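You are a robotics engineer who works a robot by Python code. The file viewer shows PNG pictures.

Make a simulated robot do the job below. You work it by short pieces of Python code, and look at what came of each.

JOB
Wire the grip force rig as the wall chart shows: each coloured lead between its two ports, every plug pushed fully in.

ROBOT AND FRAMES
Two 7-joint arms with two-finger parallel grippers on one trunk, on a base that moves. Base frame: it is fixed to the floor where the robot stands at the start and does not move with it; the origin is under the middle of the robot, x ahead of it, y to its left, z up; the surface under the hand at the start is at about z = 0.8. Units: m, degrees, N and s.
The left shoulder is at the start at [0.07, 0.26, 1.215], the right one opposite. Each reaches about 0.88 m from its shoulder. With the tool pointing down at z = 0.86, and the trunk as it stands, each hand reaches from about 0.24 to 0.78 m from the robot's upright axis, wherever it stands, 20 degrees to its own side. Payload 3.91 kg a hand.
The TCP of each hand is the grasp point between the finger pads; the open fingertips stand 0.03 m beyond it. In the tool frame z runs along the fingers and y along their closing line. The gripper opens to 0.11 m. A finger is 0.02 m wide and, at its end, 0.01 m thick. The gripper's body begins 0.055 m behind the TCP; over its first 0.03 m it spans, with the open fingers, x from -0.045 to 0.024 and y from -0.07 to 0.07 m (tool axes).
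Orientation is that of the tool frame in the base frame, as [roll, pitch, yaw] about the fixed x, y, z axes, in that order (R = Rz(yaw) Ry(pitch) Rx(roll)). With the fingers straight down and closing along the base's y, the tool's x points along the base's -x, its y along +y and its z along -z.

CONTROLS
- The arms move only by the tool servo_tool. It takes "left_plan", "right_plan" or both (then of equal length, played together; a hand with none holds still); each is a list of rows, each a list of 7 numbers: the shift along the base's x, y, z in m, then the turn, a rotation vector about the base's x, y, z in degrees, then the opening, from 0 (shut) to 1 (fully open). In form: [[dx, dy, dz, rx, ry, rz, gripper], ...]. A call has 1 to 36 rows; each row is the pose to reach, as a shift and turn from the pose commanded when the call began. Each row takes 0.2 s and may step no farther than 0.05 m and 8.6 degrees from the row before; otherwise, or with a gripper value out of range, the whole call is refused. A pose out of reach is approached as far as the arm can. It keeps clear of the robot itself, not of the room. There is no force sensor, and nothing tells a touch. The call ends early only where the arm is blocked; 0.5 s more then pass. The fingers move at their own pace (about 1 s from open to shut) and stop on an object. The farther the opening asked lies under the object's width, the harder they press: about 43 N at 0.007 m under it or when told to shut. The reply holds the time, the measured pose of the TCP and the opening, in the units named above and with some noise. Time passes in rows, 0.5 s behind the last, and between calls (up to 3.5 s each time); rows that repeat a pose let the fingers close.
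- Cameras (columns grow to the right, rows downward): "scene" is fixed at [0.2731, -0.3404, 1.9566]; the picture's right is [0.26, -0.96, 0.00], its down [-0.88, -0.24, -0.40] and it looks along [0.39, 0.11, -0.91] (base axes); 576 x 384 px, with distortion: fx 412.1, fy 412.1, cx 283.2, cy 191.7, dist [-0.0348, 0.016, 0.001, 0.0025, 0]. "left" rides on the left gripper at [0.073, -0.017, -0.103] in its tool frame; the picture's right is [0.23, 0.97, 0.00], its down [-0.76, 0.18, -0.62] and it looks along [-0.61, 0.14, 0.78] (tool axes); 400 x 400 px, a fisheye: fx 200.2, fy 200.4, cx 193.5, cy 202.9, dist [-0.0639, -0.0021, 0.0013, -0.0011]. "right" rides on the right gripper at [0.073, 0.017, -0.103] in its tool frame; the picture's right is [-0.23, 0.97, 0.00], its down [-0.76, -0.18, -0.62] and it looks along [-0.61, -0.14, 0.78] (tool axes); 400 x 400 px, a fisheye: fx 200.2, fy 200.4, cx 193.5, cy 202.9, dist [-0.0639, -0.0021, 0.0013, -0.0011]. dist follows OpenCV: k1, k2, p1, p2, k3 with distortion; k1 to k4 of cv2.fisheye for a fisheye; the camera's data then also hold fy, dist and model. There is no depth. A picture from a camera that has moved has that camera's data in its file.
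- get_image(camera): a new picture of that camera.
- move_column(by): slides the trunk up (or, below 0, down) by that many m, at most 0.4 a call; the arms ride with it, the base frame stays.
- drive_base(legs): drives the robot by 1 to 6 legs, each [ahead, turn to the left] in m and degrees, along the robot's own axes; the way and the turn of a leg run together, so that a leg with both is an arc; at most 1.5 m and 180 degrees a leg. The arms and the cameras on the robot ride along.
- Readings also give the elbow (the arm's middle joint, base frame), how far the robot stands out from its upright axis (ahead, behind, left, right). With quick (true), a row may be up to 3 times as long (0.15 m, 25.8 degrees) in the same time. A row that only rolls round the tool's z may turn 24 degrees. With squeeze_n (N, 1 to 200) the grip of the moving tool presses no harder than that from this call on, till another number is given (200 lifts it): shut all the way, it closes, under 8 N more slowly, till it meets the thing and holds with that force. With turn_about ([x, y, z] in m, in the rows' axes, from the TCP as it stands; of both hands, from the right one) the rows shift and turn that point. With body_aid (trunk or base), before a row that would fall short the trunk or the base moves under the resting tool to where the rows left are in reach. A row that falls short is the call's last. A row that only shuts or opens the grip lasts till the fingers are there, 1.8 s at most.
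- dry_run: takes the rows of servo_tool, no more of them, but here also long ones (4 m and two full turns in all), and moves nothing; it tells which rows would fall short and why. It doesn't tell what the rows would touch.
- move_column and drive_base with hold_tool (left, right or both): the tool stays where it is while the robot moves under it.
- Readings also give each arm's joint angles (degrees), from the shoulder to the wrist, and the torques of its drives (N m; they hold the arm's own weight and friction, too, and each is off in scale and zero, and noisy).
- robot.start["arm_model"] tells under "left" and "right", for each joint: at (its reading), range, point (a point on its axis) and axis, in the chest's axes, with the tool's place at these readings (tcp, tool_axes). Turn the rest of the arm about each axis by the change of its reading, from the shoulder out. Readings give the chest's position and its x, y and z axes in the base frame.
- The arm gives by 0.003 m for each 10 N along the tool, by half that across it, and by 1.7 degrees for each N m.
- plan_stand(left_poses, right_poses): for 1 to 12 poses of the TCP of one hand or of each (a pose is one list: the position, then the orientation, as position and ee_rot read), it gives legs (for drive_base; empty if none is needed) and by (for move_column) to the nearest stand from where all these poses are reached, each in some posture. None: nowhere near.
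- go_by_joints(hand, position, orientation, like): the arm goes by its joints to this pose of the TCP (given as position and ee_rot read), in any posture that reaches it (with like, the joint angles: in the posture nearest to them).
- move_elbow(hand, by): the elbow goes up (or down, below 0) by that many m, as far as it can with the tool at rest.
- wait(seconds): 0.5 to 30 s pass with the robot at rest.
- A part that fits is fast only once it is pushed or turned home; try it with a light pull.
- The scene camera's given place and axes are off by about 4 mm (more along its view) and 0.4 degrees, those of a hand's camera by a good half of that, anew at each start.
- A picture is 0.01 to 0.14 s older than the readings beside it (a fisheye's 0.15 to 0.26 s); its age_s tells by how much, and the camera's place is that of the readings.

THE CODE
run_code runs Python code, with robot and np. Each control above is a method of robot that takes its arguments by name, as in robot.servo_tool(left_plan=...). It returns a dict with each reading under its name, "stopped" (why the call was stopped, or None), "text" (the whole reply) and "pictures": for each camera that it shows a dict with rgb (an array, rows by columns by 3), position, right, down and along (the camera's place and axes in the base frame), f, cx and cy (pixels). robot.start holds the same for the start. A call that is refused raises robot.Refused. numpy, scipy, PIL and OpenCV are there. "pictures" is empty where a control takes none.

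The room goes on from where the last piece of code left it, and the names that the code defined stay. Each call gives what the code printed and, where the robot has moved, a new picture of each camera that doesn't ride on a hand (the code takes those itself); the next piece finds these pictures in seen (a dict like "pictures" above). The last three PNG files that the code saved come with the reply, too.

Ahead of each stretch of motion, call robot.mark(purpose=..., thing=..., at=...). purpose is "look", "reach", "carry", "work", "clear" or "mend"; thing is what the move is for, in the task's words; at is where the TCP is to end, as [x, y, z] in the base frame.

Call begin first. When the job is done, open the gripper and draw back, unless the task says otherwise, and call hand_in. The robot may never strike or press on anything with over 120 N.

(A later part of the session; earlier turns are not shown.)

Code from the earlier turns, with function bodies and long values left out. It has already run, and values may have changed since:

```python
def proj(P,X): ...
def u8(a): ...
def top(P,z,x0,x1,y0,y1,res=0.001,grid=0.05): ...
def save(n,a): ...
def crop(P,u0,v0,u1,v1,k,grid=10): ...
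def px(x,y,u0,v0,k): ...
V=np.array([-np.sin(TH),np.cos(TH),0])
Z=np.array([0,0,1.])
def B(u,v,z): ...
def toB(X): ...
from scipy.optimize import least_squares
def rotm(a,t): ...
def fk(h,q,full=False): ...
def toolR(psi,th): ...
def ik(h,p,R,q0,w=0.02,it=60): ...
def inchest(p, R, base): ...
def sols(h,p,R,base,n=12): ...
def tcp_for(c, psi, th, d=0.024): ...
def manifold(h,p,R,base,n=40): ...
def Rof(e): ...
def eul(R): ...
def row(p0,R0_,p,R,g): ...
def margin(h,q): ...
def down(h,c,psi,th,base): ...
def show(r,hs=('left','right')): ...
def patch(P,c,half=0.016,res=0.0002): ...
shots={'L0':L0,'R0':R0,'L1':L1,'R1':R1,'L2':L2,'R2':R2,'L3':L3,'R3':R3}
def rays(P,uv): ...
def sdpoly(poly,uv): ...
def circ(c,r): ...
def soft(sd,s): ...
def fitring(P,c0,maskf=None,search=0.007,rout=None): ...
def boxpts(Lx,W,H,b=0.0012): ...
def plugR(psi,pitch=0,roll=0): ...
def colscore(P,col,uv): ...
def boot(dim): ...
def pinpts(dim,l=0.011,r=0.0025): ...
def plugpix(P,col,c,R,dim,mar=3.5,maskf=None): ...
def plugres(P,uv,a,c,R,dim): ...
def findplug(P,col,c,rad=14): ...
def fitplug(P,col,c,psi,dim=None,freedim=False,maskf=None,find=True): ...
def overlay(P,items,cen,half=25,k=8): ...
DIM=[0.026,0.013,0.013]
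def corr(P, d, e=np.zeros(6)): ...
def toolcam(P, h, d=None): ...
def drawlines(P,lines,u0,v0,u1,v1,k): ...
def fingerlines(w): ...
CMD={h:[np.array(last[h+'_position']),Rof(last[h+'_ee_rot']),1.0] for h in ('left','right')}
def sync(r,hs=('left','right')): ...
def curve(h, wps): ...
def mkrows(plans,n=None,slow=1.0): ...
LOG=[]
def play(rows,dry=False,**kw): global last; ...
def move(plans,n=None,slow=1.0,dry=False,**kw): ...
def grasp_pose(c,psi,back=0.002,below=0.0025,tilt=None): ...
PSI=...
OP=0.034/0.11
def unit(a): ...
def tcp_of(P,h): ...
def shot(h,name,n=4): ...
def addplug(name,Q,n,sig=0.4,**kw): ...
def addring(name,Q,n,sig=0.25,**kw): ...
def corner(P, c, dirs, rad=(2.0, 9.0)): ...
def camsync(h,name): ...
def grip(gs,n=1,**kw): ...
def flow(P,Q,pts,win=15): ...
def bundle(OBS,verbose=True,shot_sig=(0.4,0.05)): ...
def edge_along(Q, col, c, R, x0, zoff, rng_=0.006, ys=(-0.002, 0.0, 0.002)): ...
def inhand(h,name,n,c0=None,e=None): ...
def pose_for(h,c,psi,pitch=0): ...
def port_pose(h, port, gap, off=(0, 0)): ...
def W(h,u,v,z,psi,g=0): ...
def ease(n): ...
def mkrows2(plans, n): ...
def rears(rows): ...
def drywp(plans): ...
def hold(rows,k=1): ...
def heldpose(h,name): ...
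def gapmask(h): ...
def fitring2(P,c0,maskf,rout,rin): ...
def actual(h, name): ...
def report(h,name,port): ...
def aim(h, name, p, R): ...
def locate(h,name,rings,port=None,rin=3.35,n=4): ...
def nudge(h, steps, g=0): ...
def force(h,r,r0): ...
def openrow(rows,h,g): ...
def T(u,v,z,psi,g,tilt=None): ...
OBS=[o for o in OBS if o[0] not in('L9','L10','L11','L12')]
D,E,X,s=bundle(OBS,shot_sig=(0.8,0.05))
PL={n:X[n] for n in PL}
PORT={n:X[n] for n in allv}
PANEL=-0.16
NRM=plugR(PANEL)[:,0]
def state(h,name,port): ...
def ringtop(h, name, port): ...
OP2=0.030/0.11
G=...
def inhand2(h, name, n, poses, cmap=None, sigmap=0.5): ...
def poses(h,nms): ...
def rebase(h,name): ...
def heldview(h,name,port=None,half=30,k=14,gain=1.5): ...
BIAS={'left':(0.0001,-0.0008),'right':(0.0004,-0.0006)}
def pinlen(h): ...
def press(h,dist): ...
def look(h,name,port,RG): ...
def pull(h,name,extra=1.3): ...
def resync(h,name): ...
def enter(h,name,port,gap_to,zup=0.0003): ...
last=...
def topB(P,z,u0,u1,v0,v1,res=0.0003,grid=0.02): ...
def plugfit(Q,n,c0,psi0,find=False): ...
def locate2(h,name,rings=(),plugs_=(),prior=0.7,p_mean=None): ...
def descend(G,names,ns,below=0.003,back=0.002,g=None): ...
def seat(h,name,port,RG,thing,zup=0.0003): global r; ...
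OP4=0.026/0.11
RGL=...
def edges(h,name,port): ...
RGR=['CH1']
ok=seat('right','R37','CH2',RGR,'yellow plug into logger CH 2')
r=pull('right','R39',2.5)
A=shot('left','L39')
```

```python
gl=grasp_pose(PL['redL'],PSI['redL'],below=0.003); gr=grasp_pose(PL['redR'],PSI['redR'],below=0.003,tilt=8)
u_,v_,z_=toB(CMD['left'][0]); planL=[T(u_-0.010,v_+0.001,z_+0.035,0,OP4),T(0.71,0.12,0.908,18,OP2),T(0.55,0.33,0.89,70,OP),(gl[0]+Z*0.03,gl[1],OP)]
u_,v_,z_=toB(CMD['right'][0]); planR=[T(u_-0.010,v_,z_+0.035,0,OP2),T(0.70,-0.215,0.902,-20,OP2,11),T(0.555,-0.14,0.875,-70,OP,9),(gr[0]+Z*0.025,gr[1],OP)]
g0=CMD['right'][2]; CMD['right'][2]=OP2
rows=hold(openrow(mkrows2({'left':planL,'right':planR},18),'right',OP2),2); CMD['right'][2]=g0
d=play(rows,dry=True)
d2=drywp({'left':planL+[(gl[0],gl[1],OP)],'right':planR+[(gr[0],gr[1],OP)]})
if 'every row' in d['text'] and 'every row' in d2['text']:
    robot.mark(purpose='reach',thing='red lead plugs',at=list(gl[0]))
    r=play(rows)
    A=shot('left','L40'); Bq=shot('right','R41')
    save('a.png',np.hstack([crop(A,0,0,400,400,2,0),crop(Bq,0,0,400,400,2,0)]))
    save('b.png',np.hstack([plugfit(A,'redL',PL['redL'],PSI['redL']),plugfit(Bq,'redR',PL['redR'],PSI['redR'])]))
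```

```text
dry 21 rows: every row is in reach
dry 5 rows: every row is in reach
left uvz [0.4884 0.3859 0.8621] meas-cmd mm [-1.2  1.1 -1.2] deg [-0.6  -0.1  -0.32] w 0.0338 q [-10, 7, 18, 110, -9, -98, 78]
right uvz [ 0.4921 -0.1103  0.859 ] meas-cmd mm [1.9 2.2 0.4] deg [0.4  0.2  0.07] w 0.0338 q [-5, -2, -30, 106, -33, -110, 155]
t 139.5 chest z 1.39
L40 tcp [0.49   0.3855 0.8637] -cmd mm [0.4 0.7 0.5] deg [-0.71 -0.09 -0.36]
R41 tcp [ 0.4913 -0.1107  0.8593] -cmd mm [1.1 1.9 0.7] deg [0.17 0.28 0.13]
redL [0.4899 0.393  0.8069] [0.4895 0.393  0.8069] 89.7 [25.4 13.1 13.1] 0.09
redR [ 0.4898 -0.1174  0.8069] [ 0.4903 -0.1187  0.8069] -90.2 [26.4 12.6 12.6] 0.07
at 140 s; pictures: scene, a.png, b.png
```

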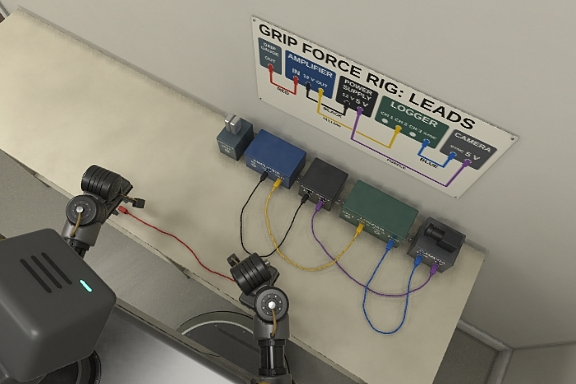

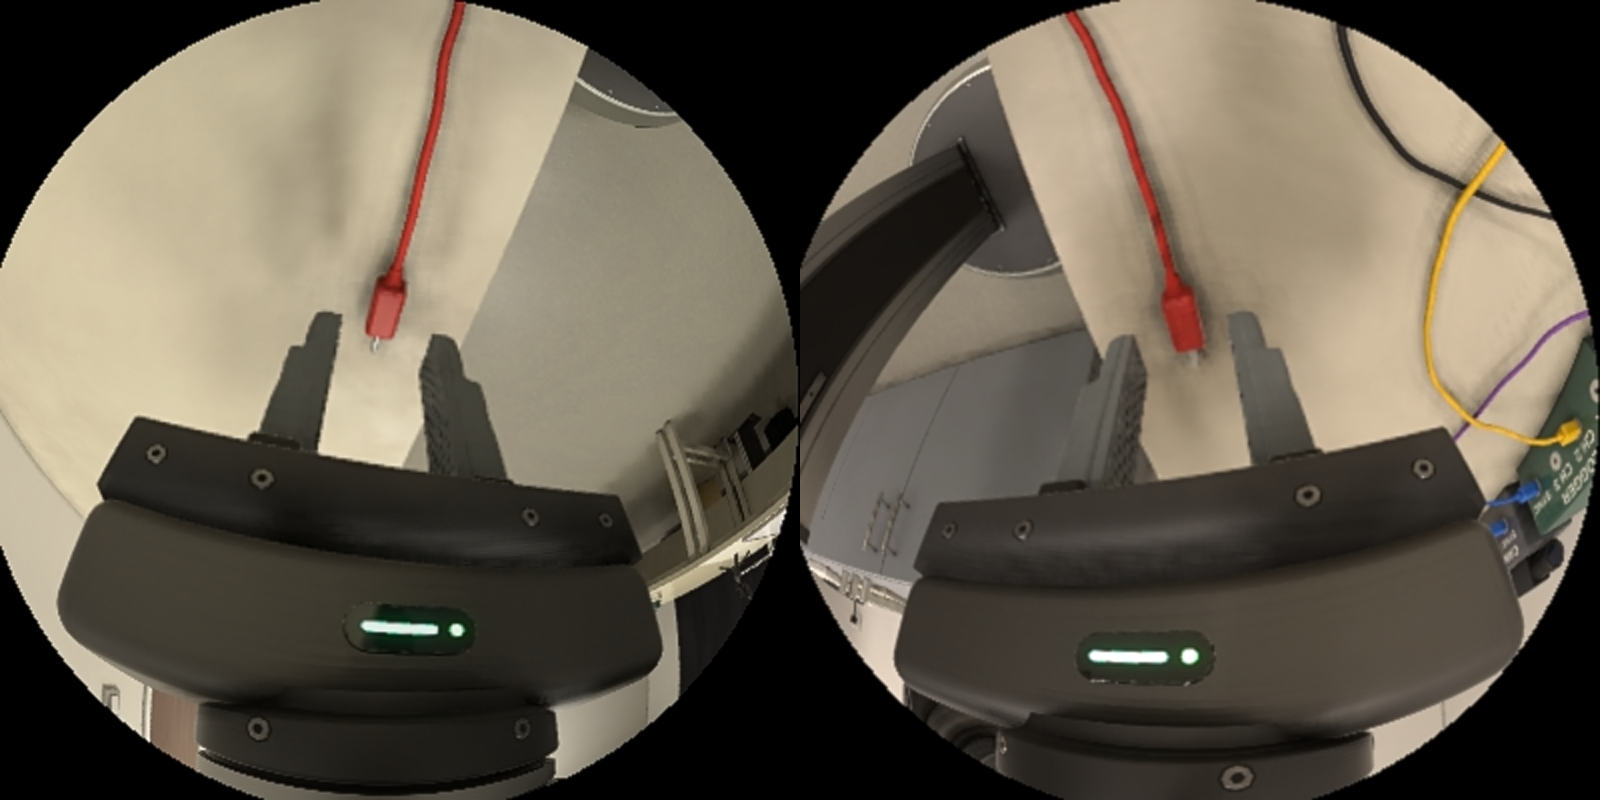

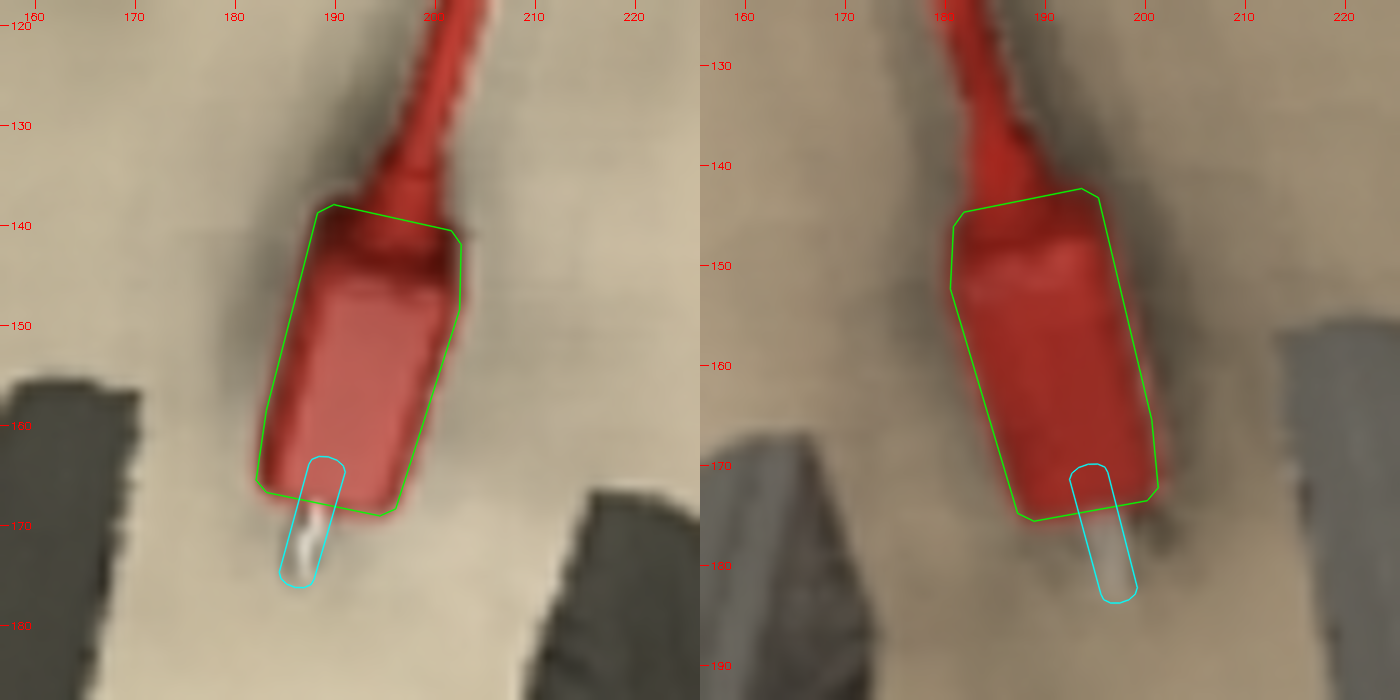

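```python
def descend(G,names,ns,below=0.003,back=0.002,g=None,tilts=(12,12)):
    plans={}
    for h,nm,n,tl in zip(('left','right'),names,ns,tilts):
        if n is None: continue
        c,psi=G[n]; p,R=grasp_pose(c,psi,back=back,below=below,tilt=tl); pa,Ra=actual(h,nm)
        za=pa[2] if nm in E else (pa[2]+last[h+'_position'][2])/2; d=p-pa; d[2]=p[2]-za
        gg=CMD[h][2] if g is None else g
        plans[h]=[(CMD[h][0]+d*np.array([0.9,0.9,0.45]),(R@Ra.T)@CMD[h][1],gg),(CMD[h][0]+d,(R@Ra.T)@CMD[h][1],gg)]
    return hold(mkrows2(plans,5),1)
rows=descend(G,('L40','R41'),('redL','redR'),tilts=(12,8))
r=play(rows)
A=shot('left','L41'); Bq=shot('right','R42')
if not r['stopped']: r=grip({'left':0,'right':0})
A2=shot('left','L42'); B2=shot('right','R43')
save('a.png',np.hstack([crop(shots[k],160,140,230,210,10) for k in ('L41','R42')]))
print(rows['left'][-1][:3],rows['right'][-1][:3])
save('b.png',np.hstack([inhand2('left','L42','redL',poses('left',('L41','L42'))),inhand2('right','R43','redR',poses('right',('R42','R43')))]))
for hd in (20,23,26,29): print(hd,down('right',PORT['aIN'],0,8,(0.183,-0.058,hd,1.39)))
```

```text
left uvz [0.4876 0.3851 0.8337] meas-cmd mm [-1.9  1.1  0.1] deg [-0.51 -0.18 -0.33] w 0.0338 q [-11, 9, 14, 105, -8, -93, 82]
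right uvz [ 0.4897 -0.1125  0.8334] meas-cmd mm [1.  0.6 0.3] deg [ 0.18  0.38 -0.11] w 0.0338 q [-3, 2, -35, 101, -26, -105, 155]
t 140.9 chest z 1.39
L41 tcp [0.4887 0.3855 0.8331] -cmd mm [-0.8  1.5 -0.5] deg [-0.43 -0.18 -0.25]
R42 tcp [ 0.4895 -0.1125  0.8327] -cmd mm [ 0.8  0.6 -0.4] deg [ 0.15  0.33 -0.06]
left uvz [0.4877 0.3853 0.8335] meas-cmd mm [-1.7  1.2 -0.1] deg [-0.51 -0.18 -0.33] w 0.0122 q [-11, 9, 14, 105, -8, -93, 82]
right uvz [ 0.4896 -0.1125  0.8333] meas-cmd mm [0.9 0.6 0.2] deg [ 0.57 -0.12 -0.04] w 0.0126 q [-3, 2, -36, 102, -26, -104, 156]
t 141.7 chest z 1.39
L42 tcp [0.489  0.3856 0.8329] -cmd mm [-0.5  1.6 -0.7] deg [-0.43 -0.18 -0.25]
R43 tcp [ 0.4884 -0.1127  0.8329] -cmd mm [-0.3  0.5 -0.2] deg [ 0.43 -0.1   0.07]
[-0.00028768 -0.00072542 -0.02966566] [-0.00156523 -0.00015278 -0.02551463]
left redL in tool mm [-3.  -0.  27.1] edge shift 1.6 -> f,z 1.0 0.6 tcp [0.4883 0.3854 0.8333]
right redR in tool mm [-1.9 -0.  27. ] edge shift -1.0 -> f,z -0.7 -0.4 tcp [ 0.4893 -0.1125  0.8331]
20 (np.float64(5.8834558271599455), 4, array([ 50.26103547, -13.29468643, -27.9571528 ,  21.76691165,
       -18.0357023 , -65.55677535,  65.42535049]))
23 (np.float64(12.272002104984967), 4, array([ 44.70661676,  -8.67760446, -25.23526909,  34.54400421,
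       -19.46216984, -72.27152074,  66.48928299]))
26 (np.float64(16.1702383086458), 2, array([ 39.18985225,  -6.82976169, -20.49295079,  44.53029797,
        -9.4080352 , -77.88507359,  55.84988612]))
29 (np.float64(18.93399213698026), 4, array([ 38.71570738,  -1.75522719, -20.05889755,  47.86798427,
       -27.33735839, -78.39911115,  73.57717263]))
at 142 s; pictures: scene, a.png, b.png
```

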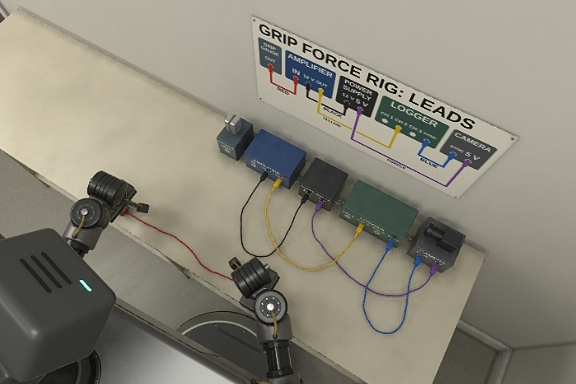

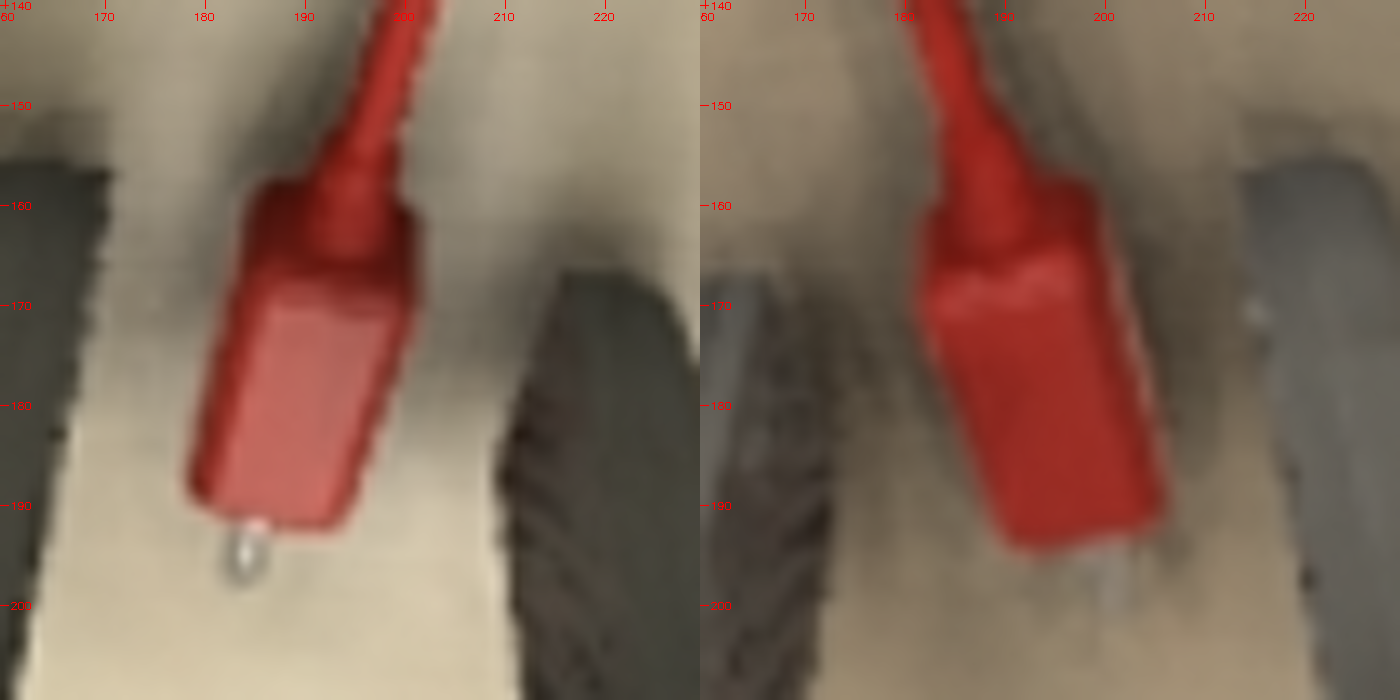

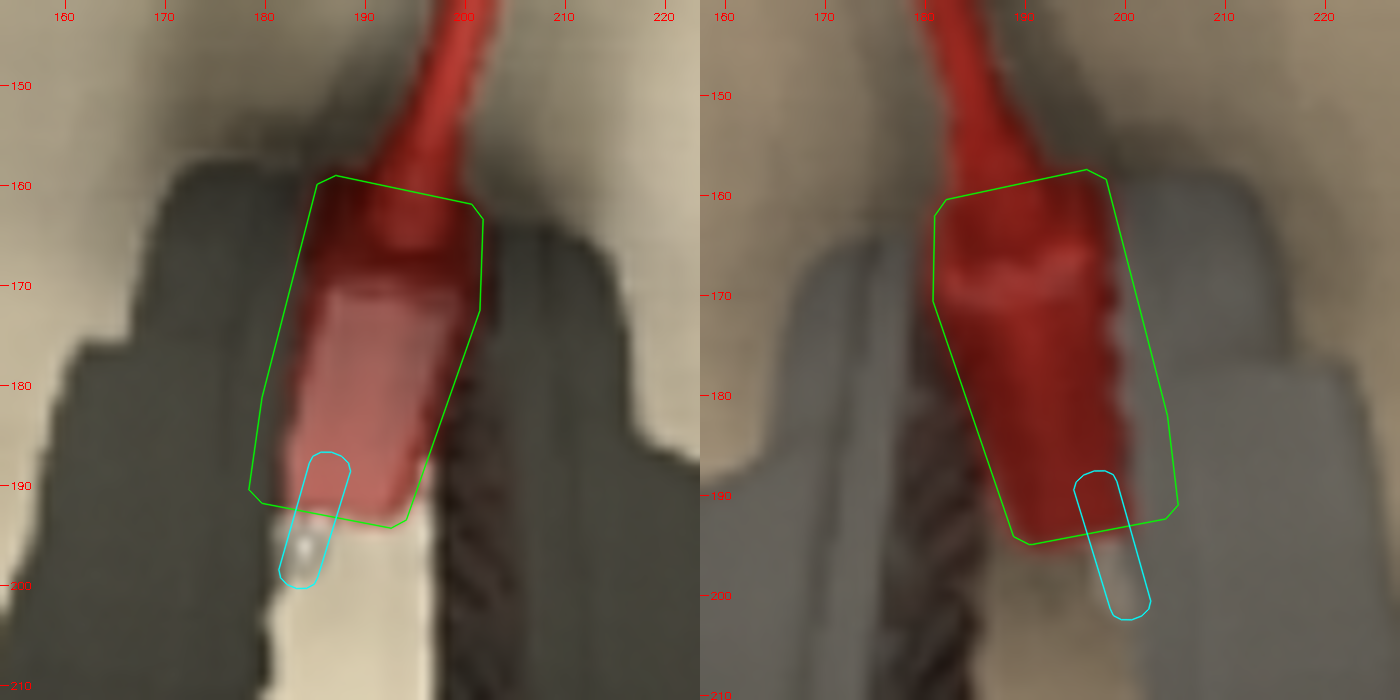

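```python
rebase('left','L42'); rebase('right','R43')
pl_=port_pose('left','gOUT',0.0175,off=(BIAS['left'][0],BIAS['left'][1]+0.0003))
carry={'left':[W('left',0.497,0.385,0.835,88),W('left',0.57,0.34,0.865,64),W('left',0.68,0.255,0.865,22),W('left',0.745,0.224,0.846,3),pl_+(0,)],
       'right':[W('right',0.50,-0.116,0.832,-88),W('right',0.565,-0.11,0.862,-72),W('right',0.66,-0.10,0.876,-45),W('right',0.708,-0.098,0.877,-31),W('right',0.715,-0.098,0.877,-29)]}
rows=hold(mkrows2(carry,20),2); print(rears(rows))
d=play(rows,dry=True)
d2=drywp({'left':carry['left']+[port_pose('left','gOUT',-0.012)+(0,)],'right':carry['right']+[carry['right'][-1]]})
if 'every row' in d['text'] and 'every row' in d2['text']:
    robot.mark(purpose='carry',thing='red lead to grip gauge OUT',at=list(pl_[0]))
    r=play(rows); r0=r
    RGL=['aIN']
    locate('left','L43',RGL,port='gOUT',rin=2.4); report('left','L43','gOUT')
    save('b.png',heldview('left','L43','gOUT')); save('a.png',np.hstack([crop(shots['L43'],0,0,400,400,2,0),crop(shot('right','R44'),0,0,400,400,2,0)]))
```

```text
[0.463 0.455 0.444 0.433 0.421 0.41  0.399 0.387 0.376 0.365 0.354 0.344
 0.335 0.327 0.32  0.314 0.312 0.314 0.316 0.316 0.316 0.316]
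dry 22 rows: every row is in reach
dry 6 rows: every row is in reach
left uvz [0.7667 0.2195 0.8652] meas-cmd mm [ 0.4 -2.2 -0.4] deg [-0.01 -0.12 -0.14] w 0.0122 q [26, 4, -3, 68, -36, -80, 33]
right uvz [ 0.7104 -0.097   0.9042] meas-cmd mm [ 0.3 -1.5  0.7] deg [-0.15 -0.1  -0.21] w 0.0126 q [22, -8, -16, 80, -40, -100, 91]
t 146.2 chest z 1.3905
L43 tcp [0.7679 0.2209 0.8668] -cmd mm [ 1.6 -0.8  1.3] deg [-0.06 -0.13 -0.35]
partial ring d mm [-0.    1.54  0.91] [9.08 2.3 ] 224 6.3
shot err [ 0.78 -0.87 -0.7 ] [-0.02  0.    0.01] res px [ 0.09  0.14 -0.27 -0.43]
L43 gOUT gap mm 15.1 tip off v,z mm [-1.78  0.43] yaw,pitch [-0.5   0.13]
R44 tcp [ 0.7094 -0.0958  0.9028] -cmd mm [-0.7 -0.3 -0.8] deg [-0.13 -0.14 -0.1 ]
at 146 s; pictures: scene, b.png, a.png
```

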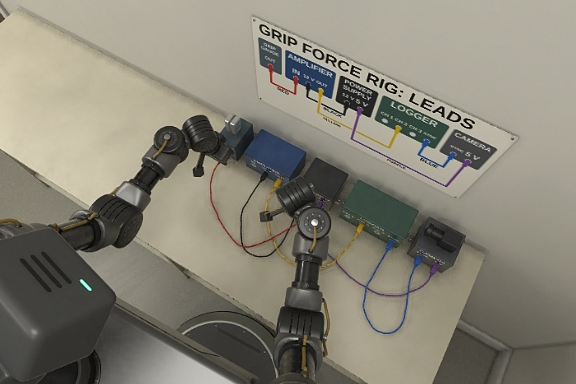

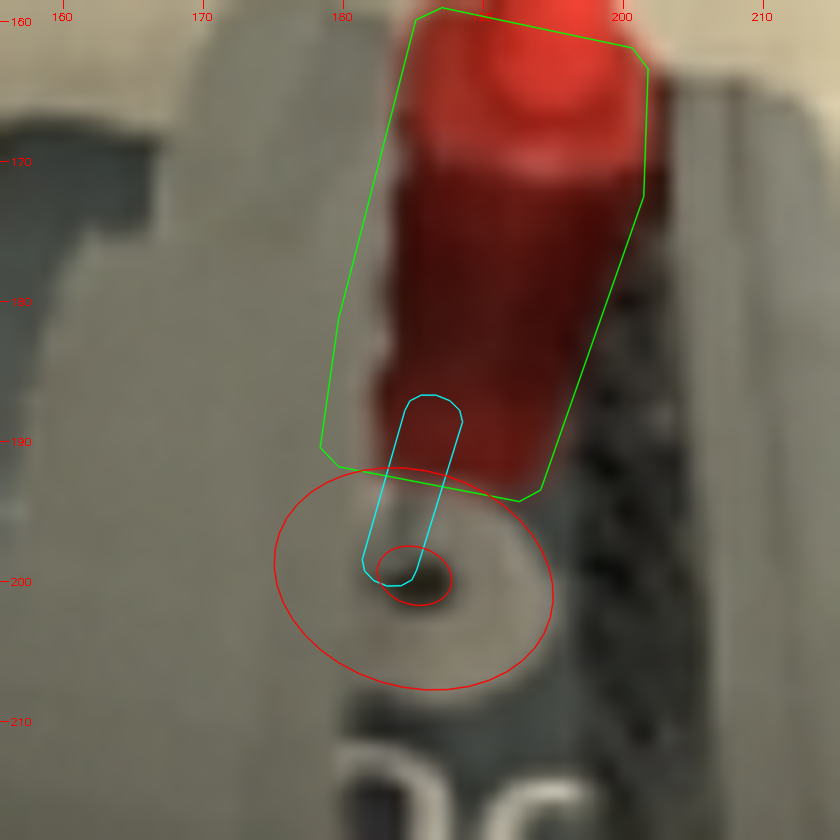

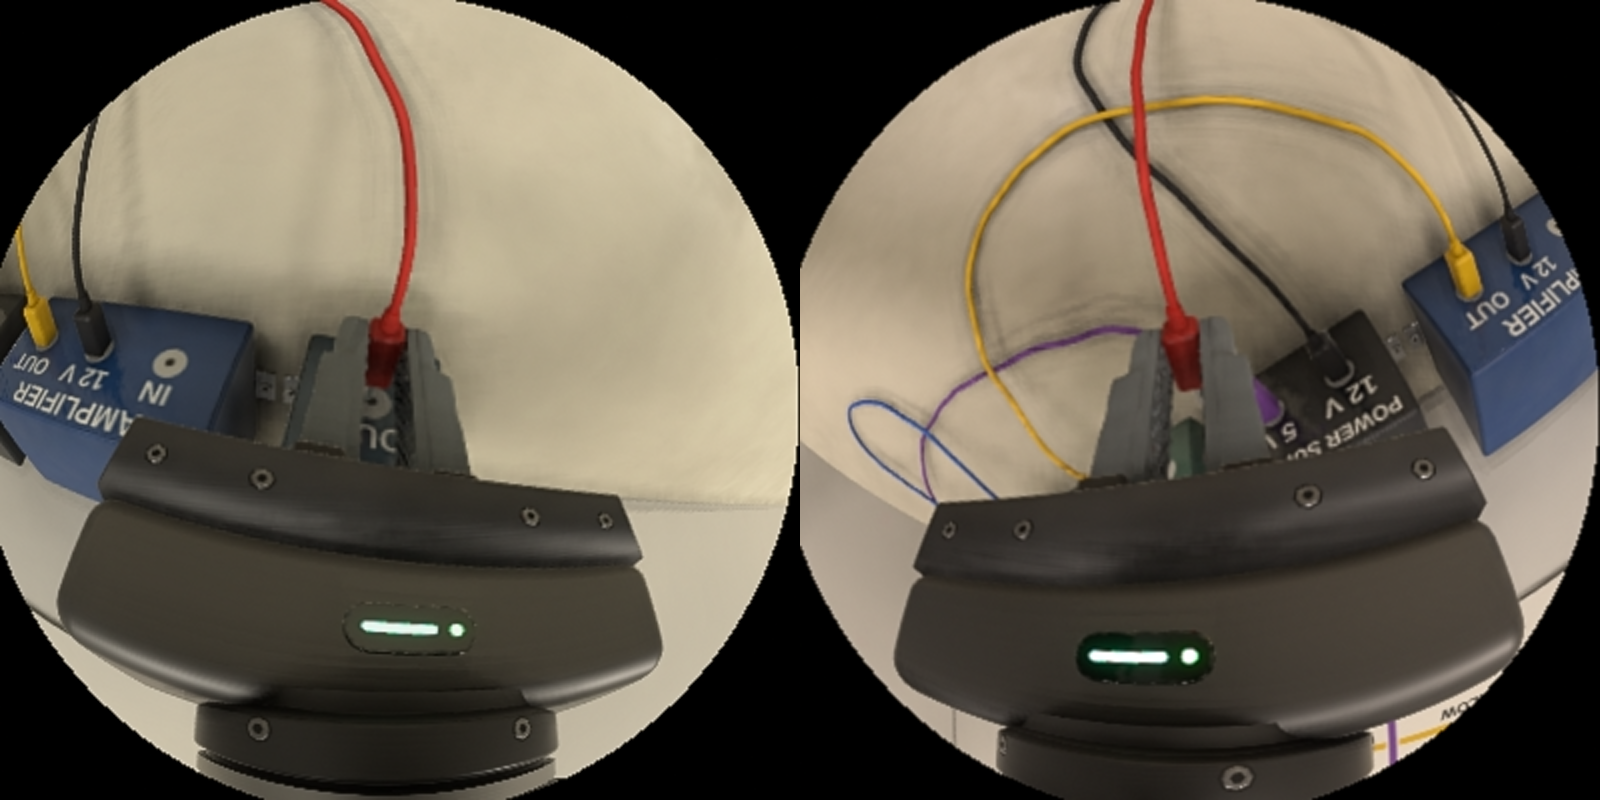

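```python
def locate3(h,name,obs,p_mean,prior=0.55):
    x0=np.r_[(p_mean-tcp_of(shots[name],h)[0])*1e3,0,0,0]; sc_=np.r_[[1e-3]*3,[np.pi/180]*3]
    def res(x):
        Q=corr(shots[name],D[name[0]],x*sc_)
        return np.r_[np.concatenate([(proj(Q,PORT[k])-uv)/sg for k,uv,sg in obs]),(x-x0)/np.r_[[prior]*3,[.07]*3]]
    s_=least_squares(res,x0); E[name]=s_.x*sc_; print(toB(s_.x[:3]).round(2),s_.fun.round(1))
ob={o[1]:o[2] for o in OBS if o[0]=='L43'}
pm=np.mean([tcp_of(shots['L43'],'left')[0],last['left_position'],CMD['left'][0]],0)
locate3('left','L43',[('aIN',ob['aIN'],0.5),('gOUT',ob['gOUT'],0.15)],pm); report('left','L43','gOUT')
```

```text
[-0.11 -1.29 -0.89] [ 1.4  1.8 -0.8 -0.3  0.9 -2.3  0.1 -0.8 -0.2 -0.3]
L43 gOUT gap mm 15.9 tip off v,z mm [-2.32  0.29] yaw,pitch [-0.52  0.16]
at 146 s; pictures: none, as the robot has not moved
```

```python
def enter(h,name,port,gap_to,zup=0.0003):
    g0=state(h,name,port)[0]*1e-3; rows=[]
    for k,s_ in enumerate((0.0,0.08,0.3,0.6,0.88,1,1)):
        p,R=aim(h,name,*port_pose(h,port,g0+(gap_to-g0)*s_,off=(BIAS[h][0],BIAS[h][1]+zup)))
        rows.append(row(CMD[h][0],CMD[h][1],p,R,0))
    return play({h:np.array(rows)})
def seat(h,name,port,RG,thing,zup=0.0003,lim=1.8):
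    global r
    pl_=pinlen(h); k=int(name[1:]); N=lambda i:'%s%d'%(name[0],k+i)
    robot.mark(purpose='work',thing=thing,at=list(port_pose(h,port,0)[0]))
    r=enter(h,name,port,pl_-0.0058,zup); ims=[look(h,N(1),port,RG)]; ok=False
    if not r['stopped'] and state(h,N(1),port)[0]<pl_*1e3-2.2 and force(h,r,r0)[0]<9.5:
        r=press(h,pl_*1e3-5.8+11); ims.append(look(h,N(2),port,RG)); edges(h,N(2),port)
        g_,v_,z_=state(h,N(2),port)
        if not r['stopped'] and g_-0.9*z_<lim:
            robot.mark(purpose='work',thing='light pull: '+thing,at=list(port_pose(h,port,0)[0]))
            r=pull(h,N(2),2.7); ims.append(look(h,N(3),port,RG)); edges(h,N(3),port); ok=True
    save('b.png',np.hstack(ims)*2.0); return ok
print(seat('left','L43','gOUT',RGL,'red plug into grip gauge OUT'))
```

```text
left uvz [0.7718 0.222  0.8655] meas-cmd mm [-2.3 -1.7  0.3] deg [ 0.17  0.02 -0.14] w 0.0122 q [28, 4, -4, 66, -35, -79, 32]
right uvz [ 0.7099 -0.097   0.9045] meas-cmd mm [-0.2 -1.5  1. ] deg [-0.15 -0.1  -0.21] w 0.0126 q [22, -8, -16, 80, -40, -100, 91]
t 147.7 chest z 1.3905
L44 tcp [0.7733 0.2228 0.8666] -cmd mm [-0.8 -0.9  1.5] deg [ 0.15  0.2  -0.18]
shot err [-0.66 -0.61 -0.21] [-0.01  0.01 -0.01] res px [-0.03 -0.04]
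L44 gOUT gap mm 11.3 tip off v,z mm [0.88 0.41] yaw,pitch [ 0.01 -0.37]
force [ 3.6  2.3 -1.4]
left uvz [0.7849 0.2222 0.8669] meas-cmd mm [-8.5 -1.5  1.7] deg [ 0.27  0.92 -0.32] w 0.0122 q [31, 5, -5, 60, -33, -78, 32]
right uvz [ 0.7067 -0.0967  0.9056] meas-cmd mm [-3.4 -1.2  2.1] deg [-0.07 -0.37 -0.08] w 0.0126 q [22, -8, -17, 79, -40, -100, 91]
t 149.4 chest z 1.3898
L45 tcp [0.7843 0.2223 0.8671] -cmd mm [-9.1 -1.4  2. ] deg [ 0.27  0.91 -0.44]
shot err [-0.52 -0.07 -0.48] [ 0.    0.01 -0.01] res px [ 0.   -0.04]
L45 gOUT gap mm 0.6 tip off v,z mm [0.86 0.19] yaw,pitch [-0.24 -1.08]
force [24.1  6.6 -6.1]
L45 ring edge 9.2 mm [11. 12. 12. 12. 12. 12. 14. 24. 34. 37. 38. 30. 18. 14. 15. 25. 45. 53.]
left uvz [0.7822 0.223  0.8656] meas-cmd mm [ 1.2 -0.8  0.4] deg [ 0.08 -0.08 -0.26] w 0.0122 q [29, 5, -5, 63, -34, -78, 32]
right uvz [ 0.7102 -0.0967  0.9036] meas-cmd mm [ 0.1 -1.2  0.1] deg [-0.15 -0.1  -0.11] w 0.0126 q [22, -8, -17, 79, -40, -100, 91]
t 150.5 chest z 1.3905
L46 tcp [0.7825 0.2239 0.8663] -cmd mm [1.5 0.1 1.2] deg [ 0.21 -0.21 -0.25]
shot err [-0.16 -1.09  0.43] [-0.02 -0.   -0.01] res px [-0.06 -0.  ]
L46 gOUT gap mm 1.5 tip off v,z mm [1.41 1.03] yaw,pitch [-0.06  0.06]
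force [-0.   2.1 -0.9]
L46 ring edge 9.0 mm [10. 12. 12. 12. 12. 12. 16. 27. 35. 38. 39. 29. 17. 14. 15. 29. 48. 46.]
True
at 151 s; pictures: scene, b.png
```

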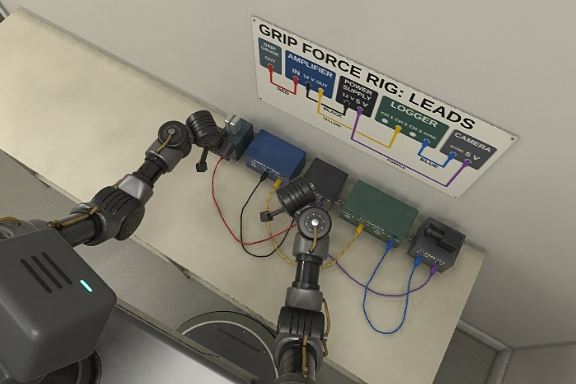

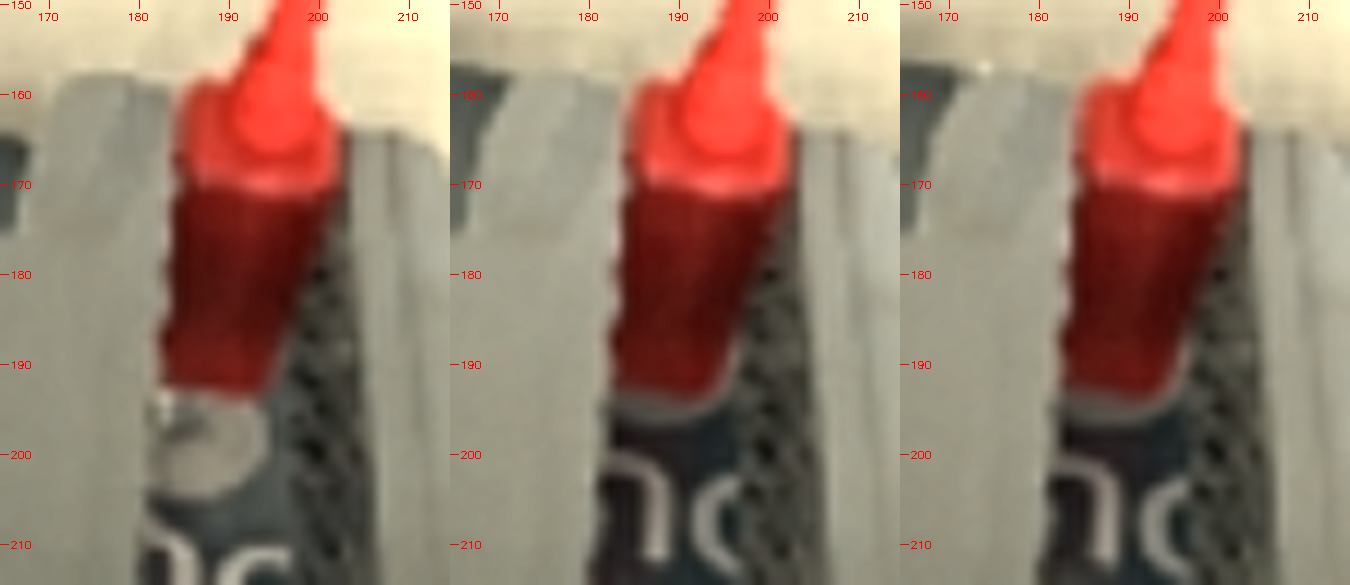

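```python
r=nudge('left',[(-1.8,0,0),(-1.8,0,0),(-1.8,0,0)]); im=look('left','L47','gOUT',RGL); edges('left','L47','gOUT')
save('b.png',np.hstack([crop(shots['L45'],165,150,215,215,9),im])*2)
```

```text
left uvz [0.782  0.223  0.8655] meas-cmd mm [ 2.8 -0.7  0.3] deg [ 0.17 -0.38 -0.14] w 0.0122 q [29, 5, -5, 64, -34, -78, 32]
right uvz [ 0.7106 -0.096   0.9034] meas-cmd mm [ 0.5 -0.5 -0.1] deg [-0.15 -0.1  -0.11] w 0.0126 q [22, -8, -17, 79, -40, -100, 91]
t 151.2 chest z 1.3909
L47 tcp [0.7825 0.2234 0.8659] -cmd mm [ 3.3 -0.3  0.7] deg [ 0.14 -0.45 -0.27]
shot err [ 0.01 -0.82  0.52] [-0.01 -0.01 -0.01] res px [-0.05  0.01]
L47 gOUT gap mm 1.2 tip off v,z mm [1.19 0.85] yaw,pitch [-0.08  0.3 ]
force [-5.4  1.9  0.1]
L47 ring edge 9.0 mm [10. 11. 12. 11. 12. 12. 16. 28. 36. 38. 39. 29. 17. 14. 15. 29. 48. 50.]
at 151 s; pictures: scene, b.png
```

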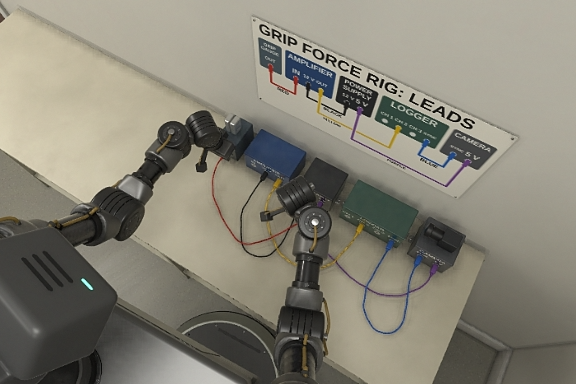

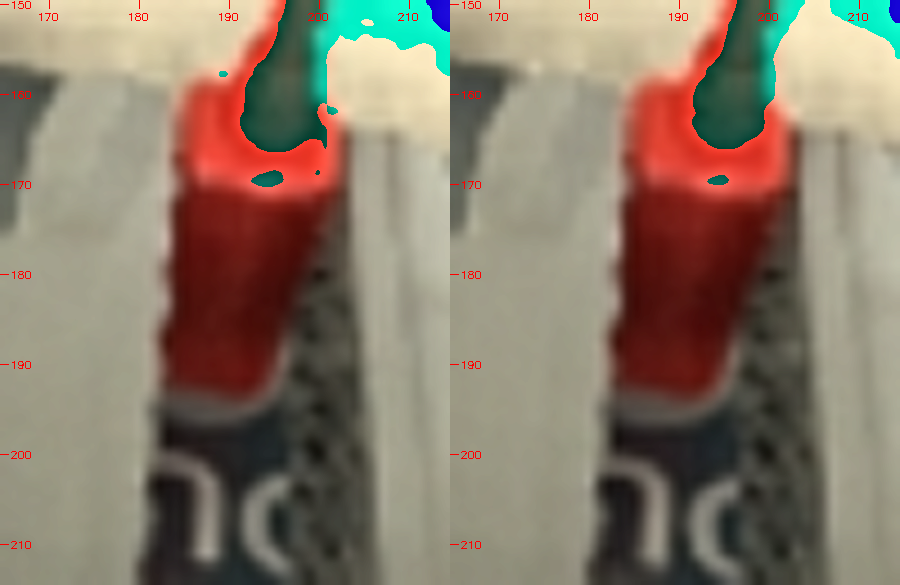

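```python
u_,v_,z_=toB(CMD['left'][0]); planL=[T(u_-0.010,v_,z_+0.035,0,OP),T(0.72,0.26,0.925,6,0.6,18),T(0.63,0.33,0.96,15,1.0,32)]
g0=CMD['left'][2]; CMD['left'][2]=OP
rows=openrow(mkrows2({'left':planL},9),'left',OP); CMD['left'][2]=g0
d=play(rows,dry=True)
if 'every row' in d['text']:
    robot.mark(purpose='clear',thing='red plug in grip gauge OUT',at=list(planL[-1][0]))
    r=play(rows)
    if not r['stopped']:
        robot.mark(purpose='carry',thing='red lead to amplifier IN',at=list(port_pose('right','aIN',0.0185)[0]))
        r=robot.drive_base(legs=[[0.0,23.0]]); show(r); last=r; LOG.append(r)
        A=shot('left','L48'); Bq=shot('right','R45'); resync('left','L48'); resync('right','R45')
        save('a.png',crop(Bq,0,0,400,400,2,0))
```

```text
dry 10 rows: every row is in reach
left uvz [0.6314 0.329  0.9603] meas-cmd mm [ 1.4 -1.   0.3] deg [ 0.05 -0.19 -0.3 ] w 0.1096 q [4, -7, 31, 117, -44, -85, 23]
right uvz [ 0.71   -0.0957  0.9037] meas-cmd mm [-0.1 -0.3  0.2] deg [-0.15 -0.1  -0.11] w 0.0126 q [22, -8, -17, 79, -40, -100, 91]
t 154.1 chest z 1.3908
left uvz [0.4445 0.473  0.9599] rot [179.8, 32.2, -157.3] w 0.1096 q [3.1, -5.4, 29.0, 116.7, -43.7, -84.6, 25.2]
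right uvz [0.6825 0.1143 0.9036] rot [179.7, 7.9, 158.3] w 0.0126 q [22.4, -7.7, -16.6, 79.4, -40.1, -100.2, 90.8]
t 155.8 base [0.1619, -0.1047, 11.5] chest [0.1611, -0.1054, 1.3908]
L48 tcp [0.4446 0.4724 0.9602] -cmd mm [-185.4  142.4    0.2] deg [ 0.28 -0.03 23.34]
R45 tcp [0.6834 0.1127 0.9024] -cmd mm [-26.7 208.2  -1.2] deg [-0.14 -0.15 22.94]
at 156 s; pictures: scene, a.png
```

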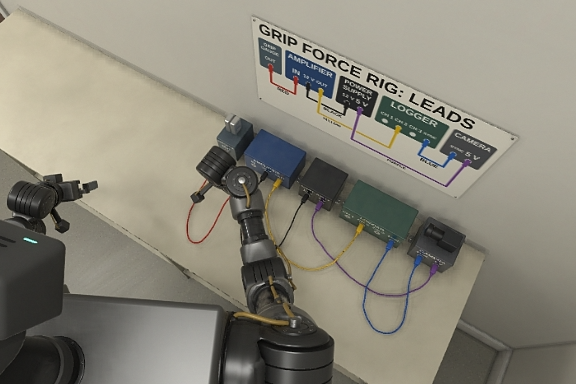

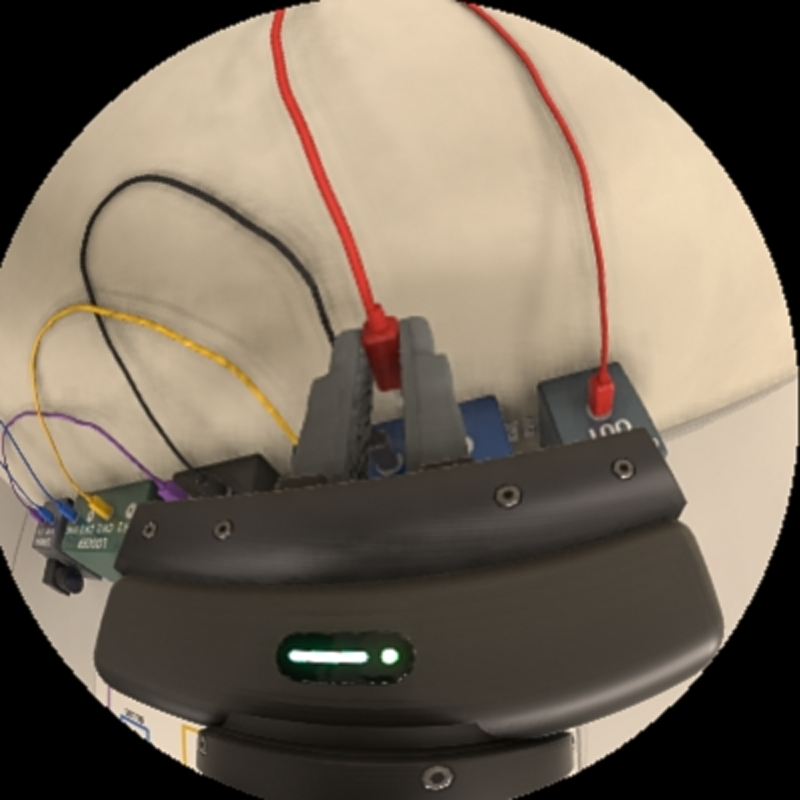

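```python
pr=port_pose('right','aIN',0.0185,off=(BIAS['right'][0],BIAS['right'][1]+0.0003))
rows=hold(mkrows2({'right':[W('right',0.735,0.123,0.851,-2),pr+(0,)]},7),2)
d=play(rows,dry=True); d2=drywp({'right':[pr+(0,),port_pose('right','aIN',-0.012)+(0,)]})
def plugmask(Q,h,port):
    c=PORT[port]-NRM*0.0135; poly=proj(Q,c+boxpts(*DIM)@plugR(PANEL).T); gm=gapmask(h)
    return lambda uv:(sdpoly(poly,uv)>1.0)&gm(uv)
def fitarc(P,c0,maskf,rout=9.1):
    g=P['rgb'].mean(2); c=c0.copy()
    for it in range(2):
        big=proj(P,circ(c,0.0118)); lo=np.floor(big.min(0)-2).astype(int); hi=np.ceil(big.max(0)+2).astype(int)
        uu,vv=np.meshgrid(np.arange(lo[0],hi[0]+1),np.arange(lo[1],hi[1]+1)); uv=np.c_[uu.ravel(),vv.ravel()].astype(float)
        uv=uv[(sdpoly(big,uv)<0.3)&maskf(uv)]; I=g[uv[:,1].astype(int),uv[:,0].astype(int)]
        def res(x):
            a=soft(sdpoly(proj(P,circ(c+x[0]*1e-3*V+x[1]*1e-3*Z,rout*1e-3)),uv),0.55); A_=np.c_[1-a,a]
            return A_@np.linalg.lstsq(A_,I,rcond=None)[0]-I
        s_=least_squares(res,[0,0],loss='soft_l1',f_scale=4); c=c+s_.x[0]*1e-3*V+s_.x[1]*1e-3*Z
    print('arc d mm',(toB(c-c0)*1e3).round(2),len(uv),np.sqrt(np.mean(s_.fun**2)).round(1)); return proj(P,c)
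def locate4(h,name,port,arcs,rin=2.4,target=True):
    Q=shot(h,name); pm=np.mean([tcp_of(shots[name],h)[0],last[h+'_position']],0)
    ob=[(port,fitring2(Q,PORT[port],gapmask(h),9.1,rin),0.2)] if target else []
    for k in arcs: ob.append((k,fitarc(Q,PORT[k],plugmask(Q,h,k)),0.5))
    locate3(h,name,ob,pm,0.6); report(h,name,port)
if 'every row' in d['text'] and 'every row' in d2['text']:
    r=play(rows); r0=r
    locate4('right','R46','aIN',['gOUT'])
    save('b.png',heldview('right','R46','aIN')); save('a.png',crop(shots['R46'],0,0,400,400,2,0))
```

```text
dry 9 rows: every row is in reach
dry 2 rows: every row is in reach
left uvz [0.4446 0.4732 0.9598] meas-cmd mm [ 0.1  0.5 -0.3] deg [ 0.04 -0.03  0.02] w 0.1096 q [3, -6, 29, 117, -44, -85, 25]
right uvz [0.7686 0.1232 0.8653] meas-cmd mm [ 0.4 -1.1 -0.9] deg [-0.18  0.04 -0.16] w 0.0126 q [36, -3, -22, 53, -36, -81, 83]
t 157.7 chest z 1.3908
R46 tcp [0.7691 0.1236 0.866 ] -cmd mm [ 0.8 -0.7 -0.2] deg [-0.18 -0.06 -0.17]
partial ring d mm [ 0.   -0.1  -0.16] [9.01 2.48] 168 6.5
arc d mm [-0.    1.29 -0.16] 118 5.8
[ 0.51 -0.06 -0.44] [ 0.6  0.1 -1.5  0.4  1.2 -0.1 -0.1 -0.1 -0.2 -0. ]
R46 aIN gap mm 17.1 tip off v,z mm [-0.57 -0.85] yaw,pitch [-0.33  0.08]
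at 158 s; pictures: scene, b.png, a.png
```

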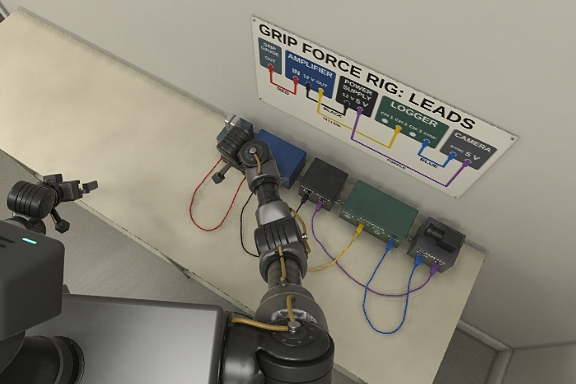

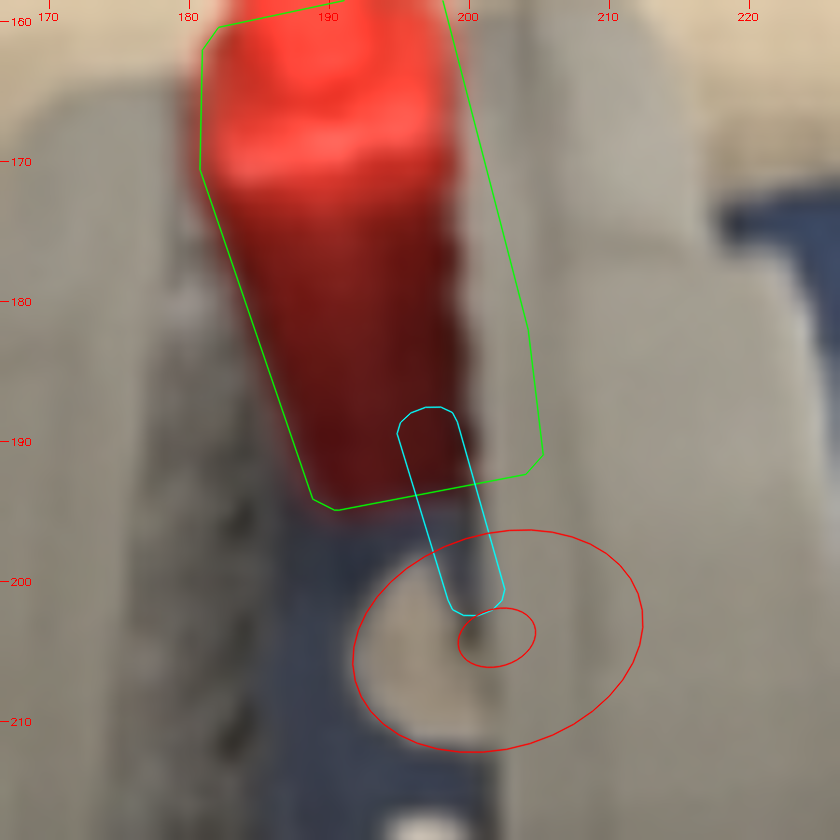

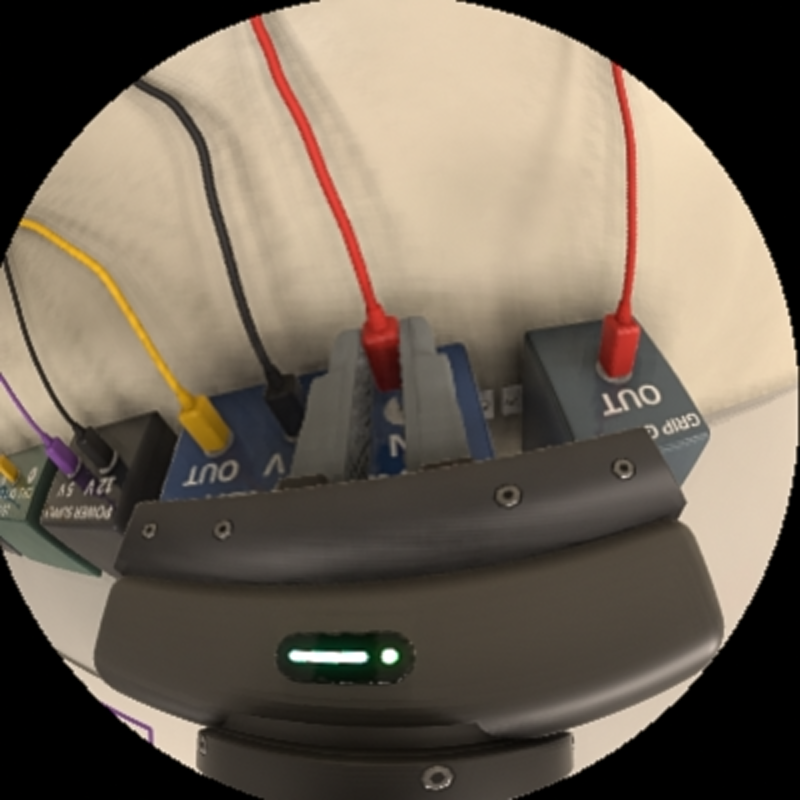

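```python
def look4(h,name,port):
    locate4(h,name,port,['gOUT'],target=False); print('force',force(h,last,r0)); return crop(shots[name],168,150,218,215,9)
robot.mark(purpose='work',thing='red plug into amplifier IN',at=list(port_pose('right','aIN',0)[0]))
r=enter('right','R46','aIN',0.0082,0.0003); ims=[look4('right','R47','aIN')]
if not r['stopped'] and state('right','R47','aIN')[0]<11.8 and force('right',r,r0)[0]<9.5:
    r=press('right',19.2); ims.append(look4('right','R48','aIN')); edges('right','R48','aIN')
save('b.png',np.hstack(ims)*2.0)
```

```text
left uvz [0.4443 0.4732 0.9598] meas-cmd mm [-0.2  0.5 -0.3] deg [-0.02 -0.08 -0.04] w 0.1096 q [3, -6, 29, 117, -44, -85, 25]
right uvz [0.7754 0.1243 0.8672] meas-cmd mm [-1.8 -0.8  0.4] deg [0.03 0.57 0.12] w 0.0126 q [38, -3, -22, 51, -36, -80, 82]
t 159.2 chest z 1.3903
R47 tcp [0.7754 0.1249 0.8663] -cmd mm [-1.8 -0.1 -0.4] deg [0.01 0.44 0.18]
arc d mm [-0.    2.38 -0.63] 110 6.0
[ 0.37 -1.21  0.18] [-1.3  0.3  0.2 -1.6 -0.4 -0.4  0.1 -0.4]
R47 aIN gap mm 11.3 tip off v,z mm [ 0.02 -0.24] yaw,pitch [ 0.16 -0.51]
force [ 4.3  1.1 -0.6]
left uvz [0.4405 0.4725 0.9604] meas-cmd mm [-4.1 -0.2  0.3] deg [ 0.04 -0.16  0.06] w 0.1096 q [3, -6, 29, 117, -44, -85, 25]
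right uvz [0.7849 0.1241 0.8671] meas-cmd mm [-11.5  -0.9   0.3] deg [-0.37  0.97  0.37] w 0.0126 q [40, -3, -22, 45, -34, -77, 80]
t 160.9 chest z 1.3896
R48 tcp [0.784  0.1248 0.8659] -cmd mm [-12.4  -0.2  -0.9] deg [-0.34  1.09  0.42]
arc d mm [-0.   -3.16  1.11] 190 22.5
[-0.68  1.03  0.52] [ 1.9 -1.4 -1.2  2.7 -0.2  0.6  0.3  0.8]
R48 aIN gap mm 4.0 tip off v,z mm [ 2.45 -0.83] yaw,pitch [ 0.48 -1.2 ]
force [24.4  2.8 -2.7]
R48 ring edge -2.0 mm [11.  9. 10. 16. 28. 33. 30. 18.  7.  7.  8. 11. 19. 31. 41. 46. 45. 36.]
at 161 s; pictures: scene, b.png
```

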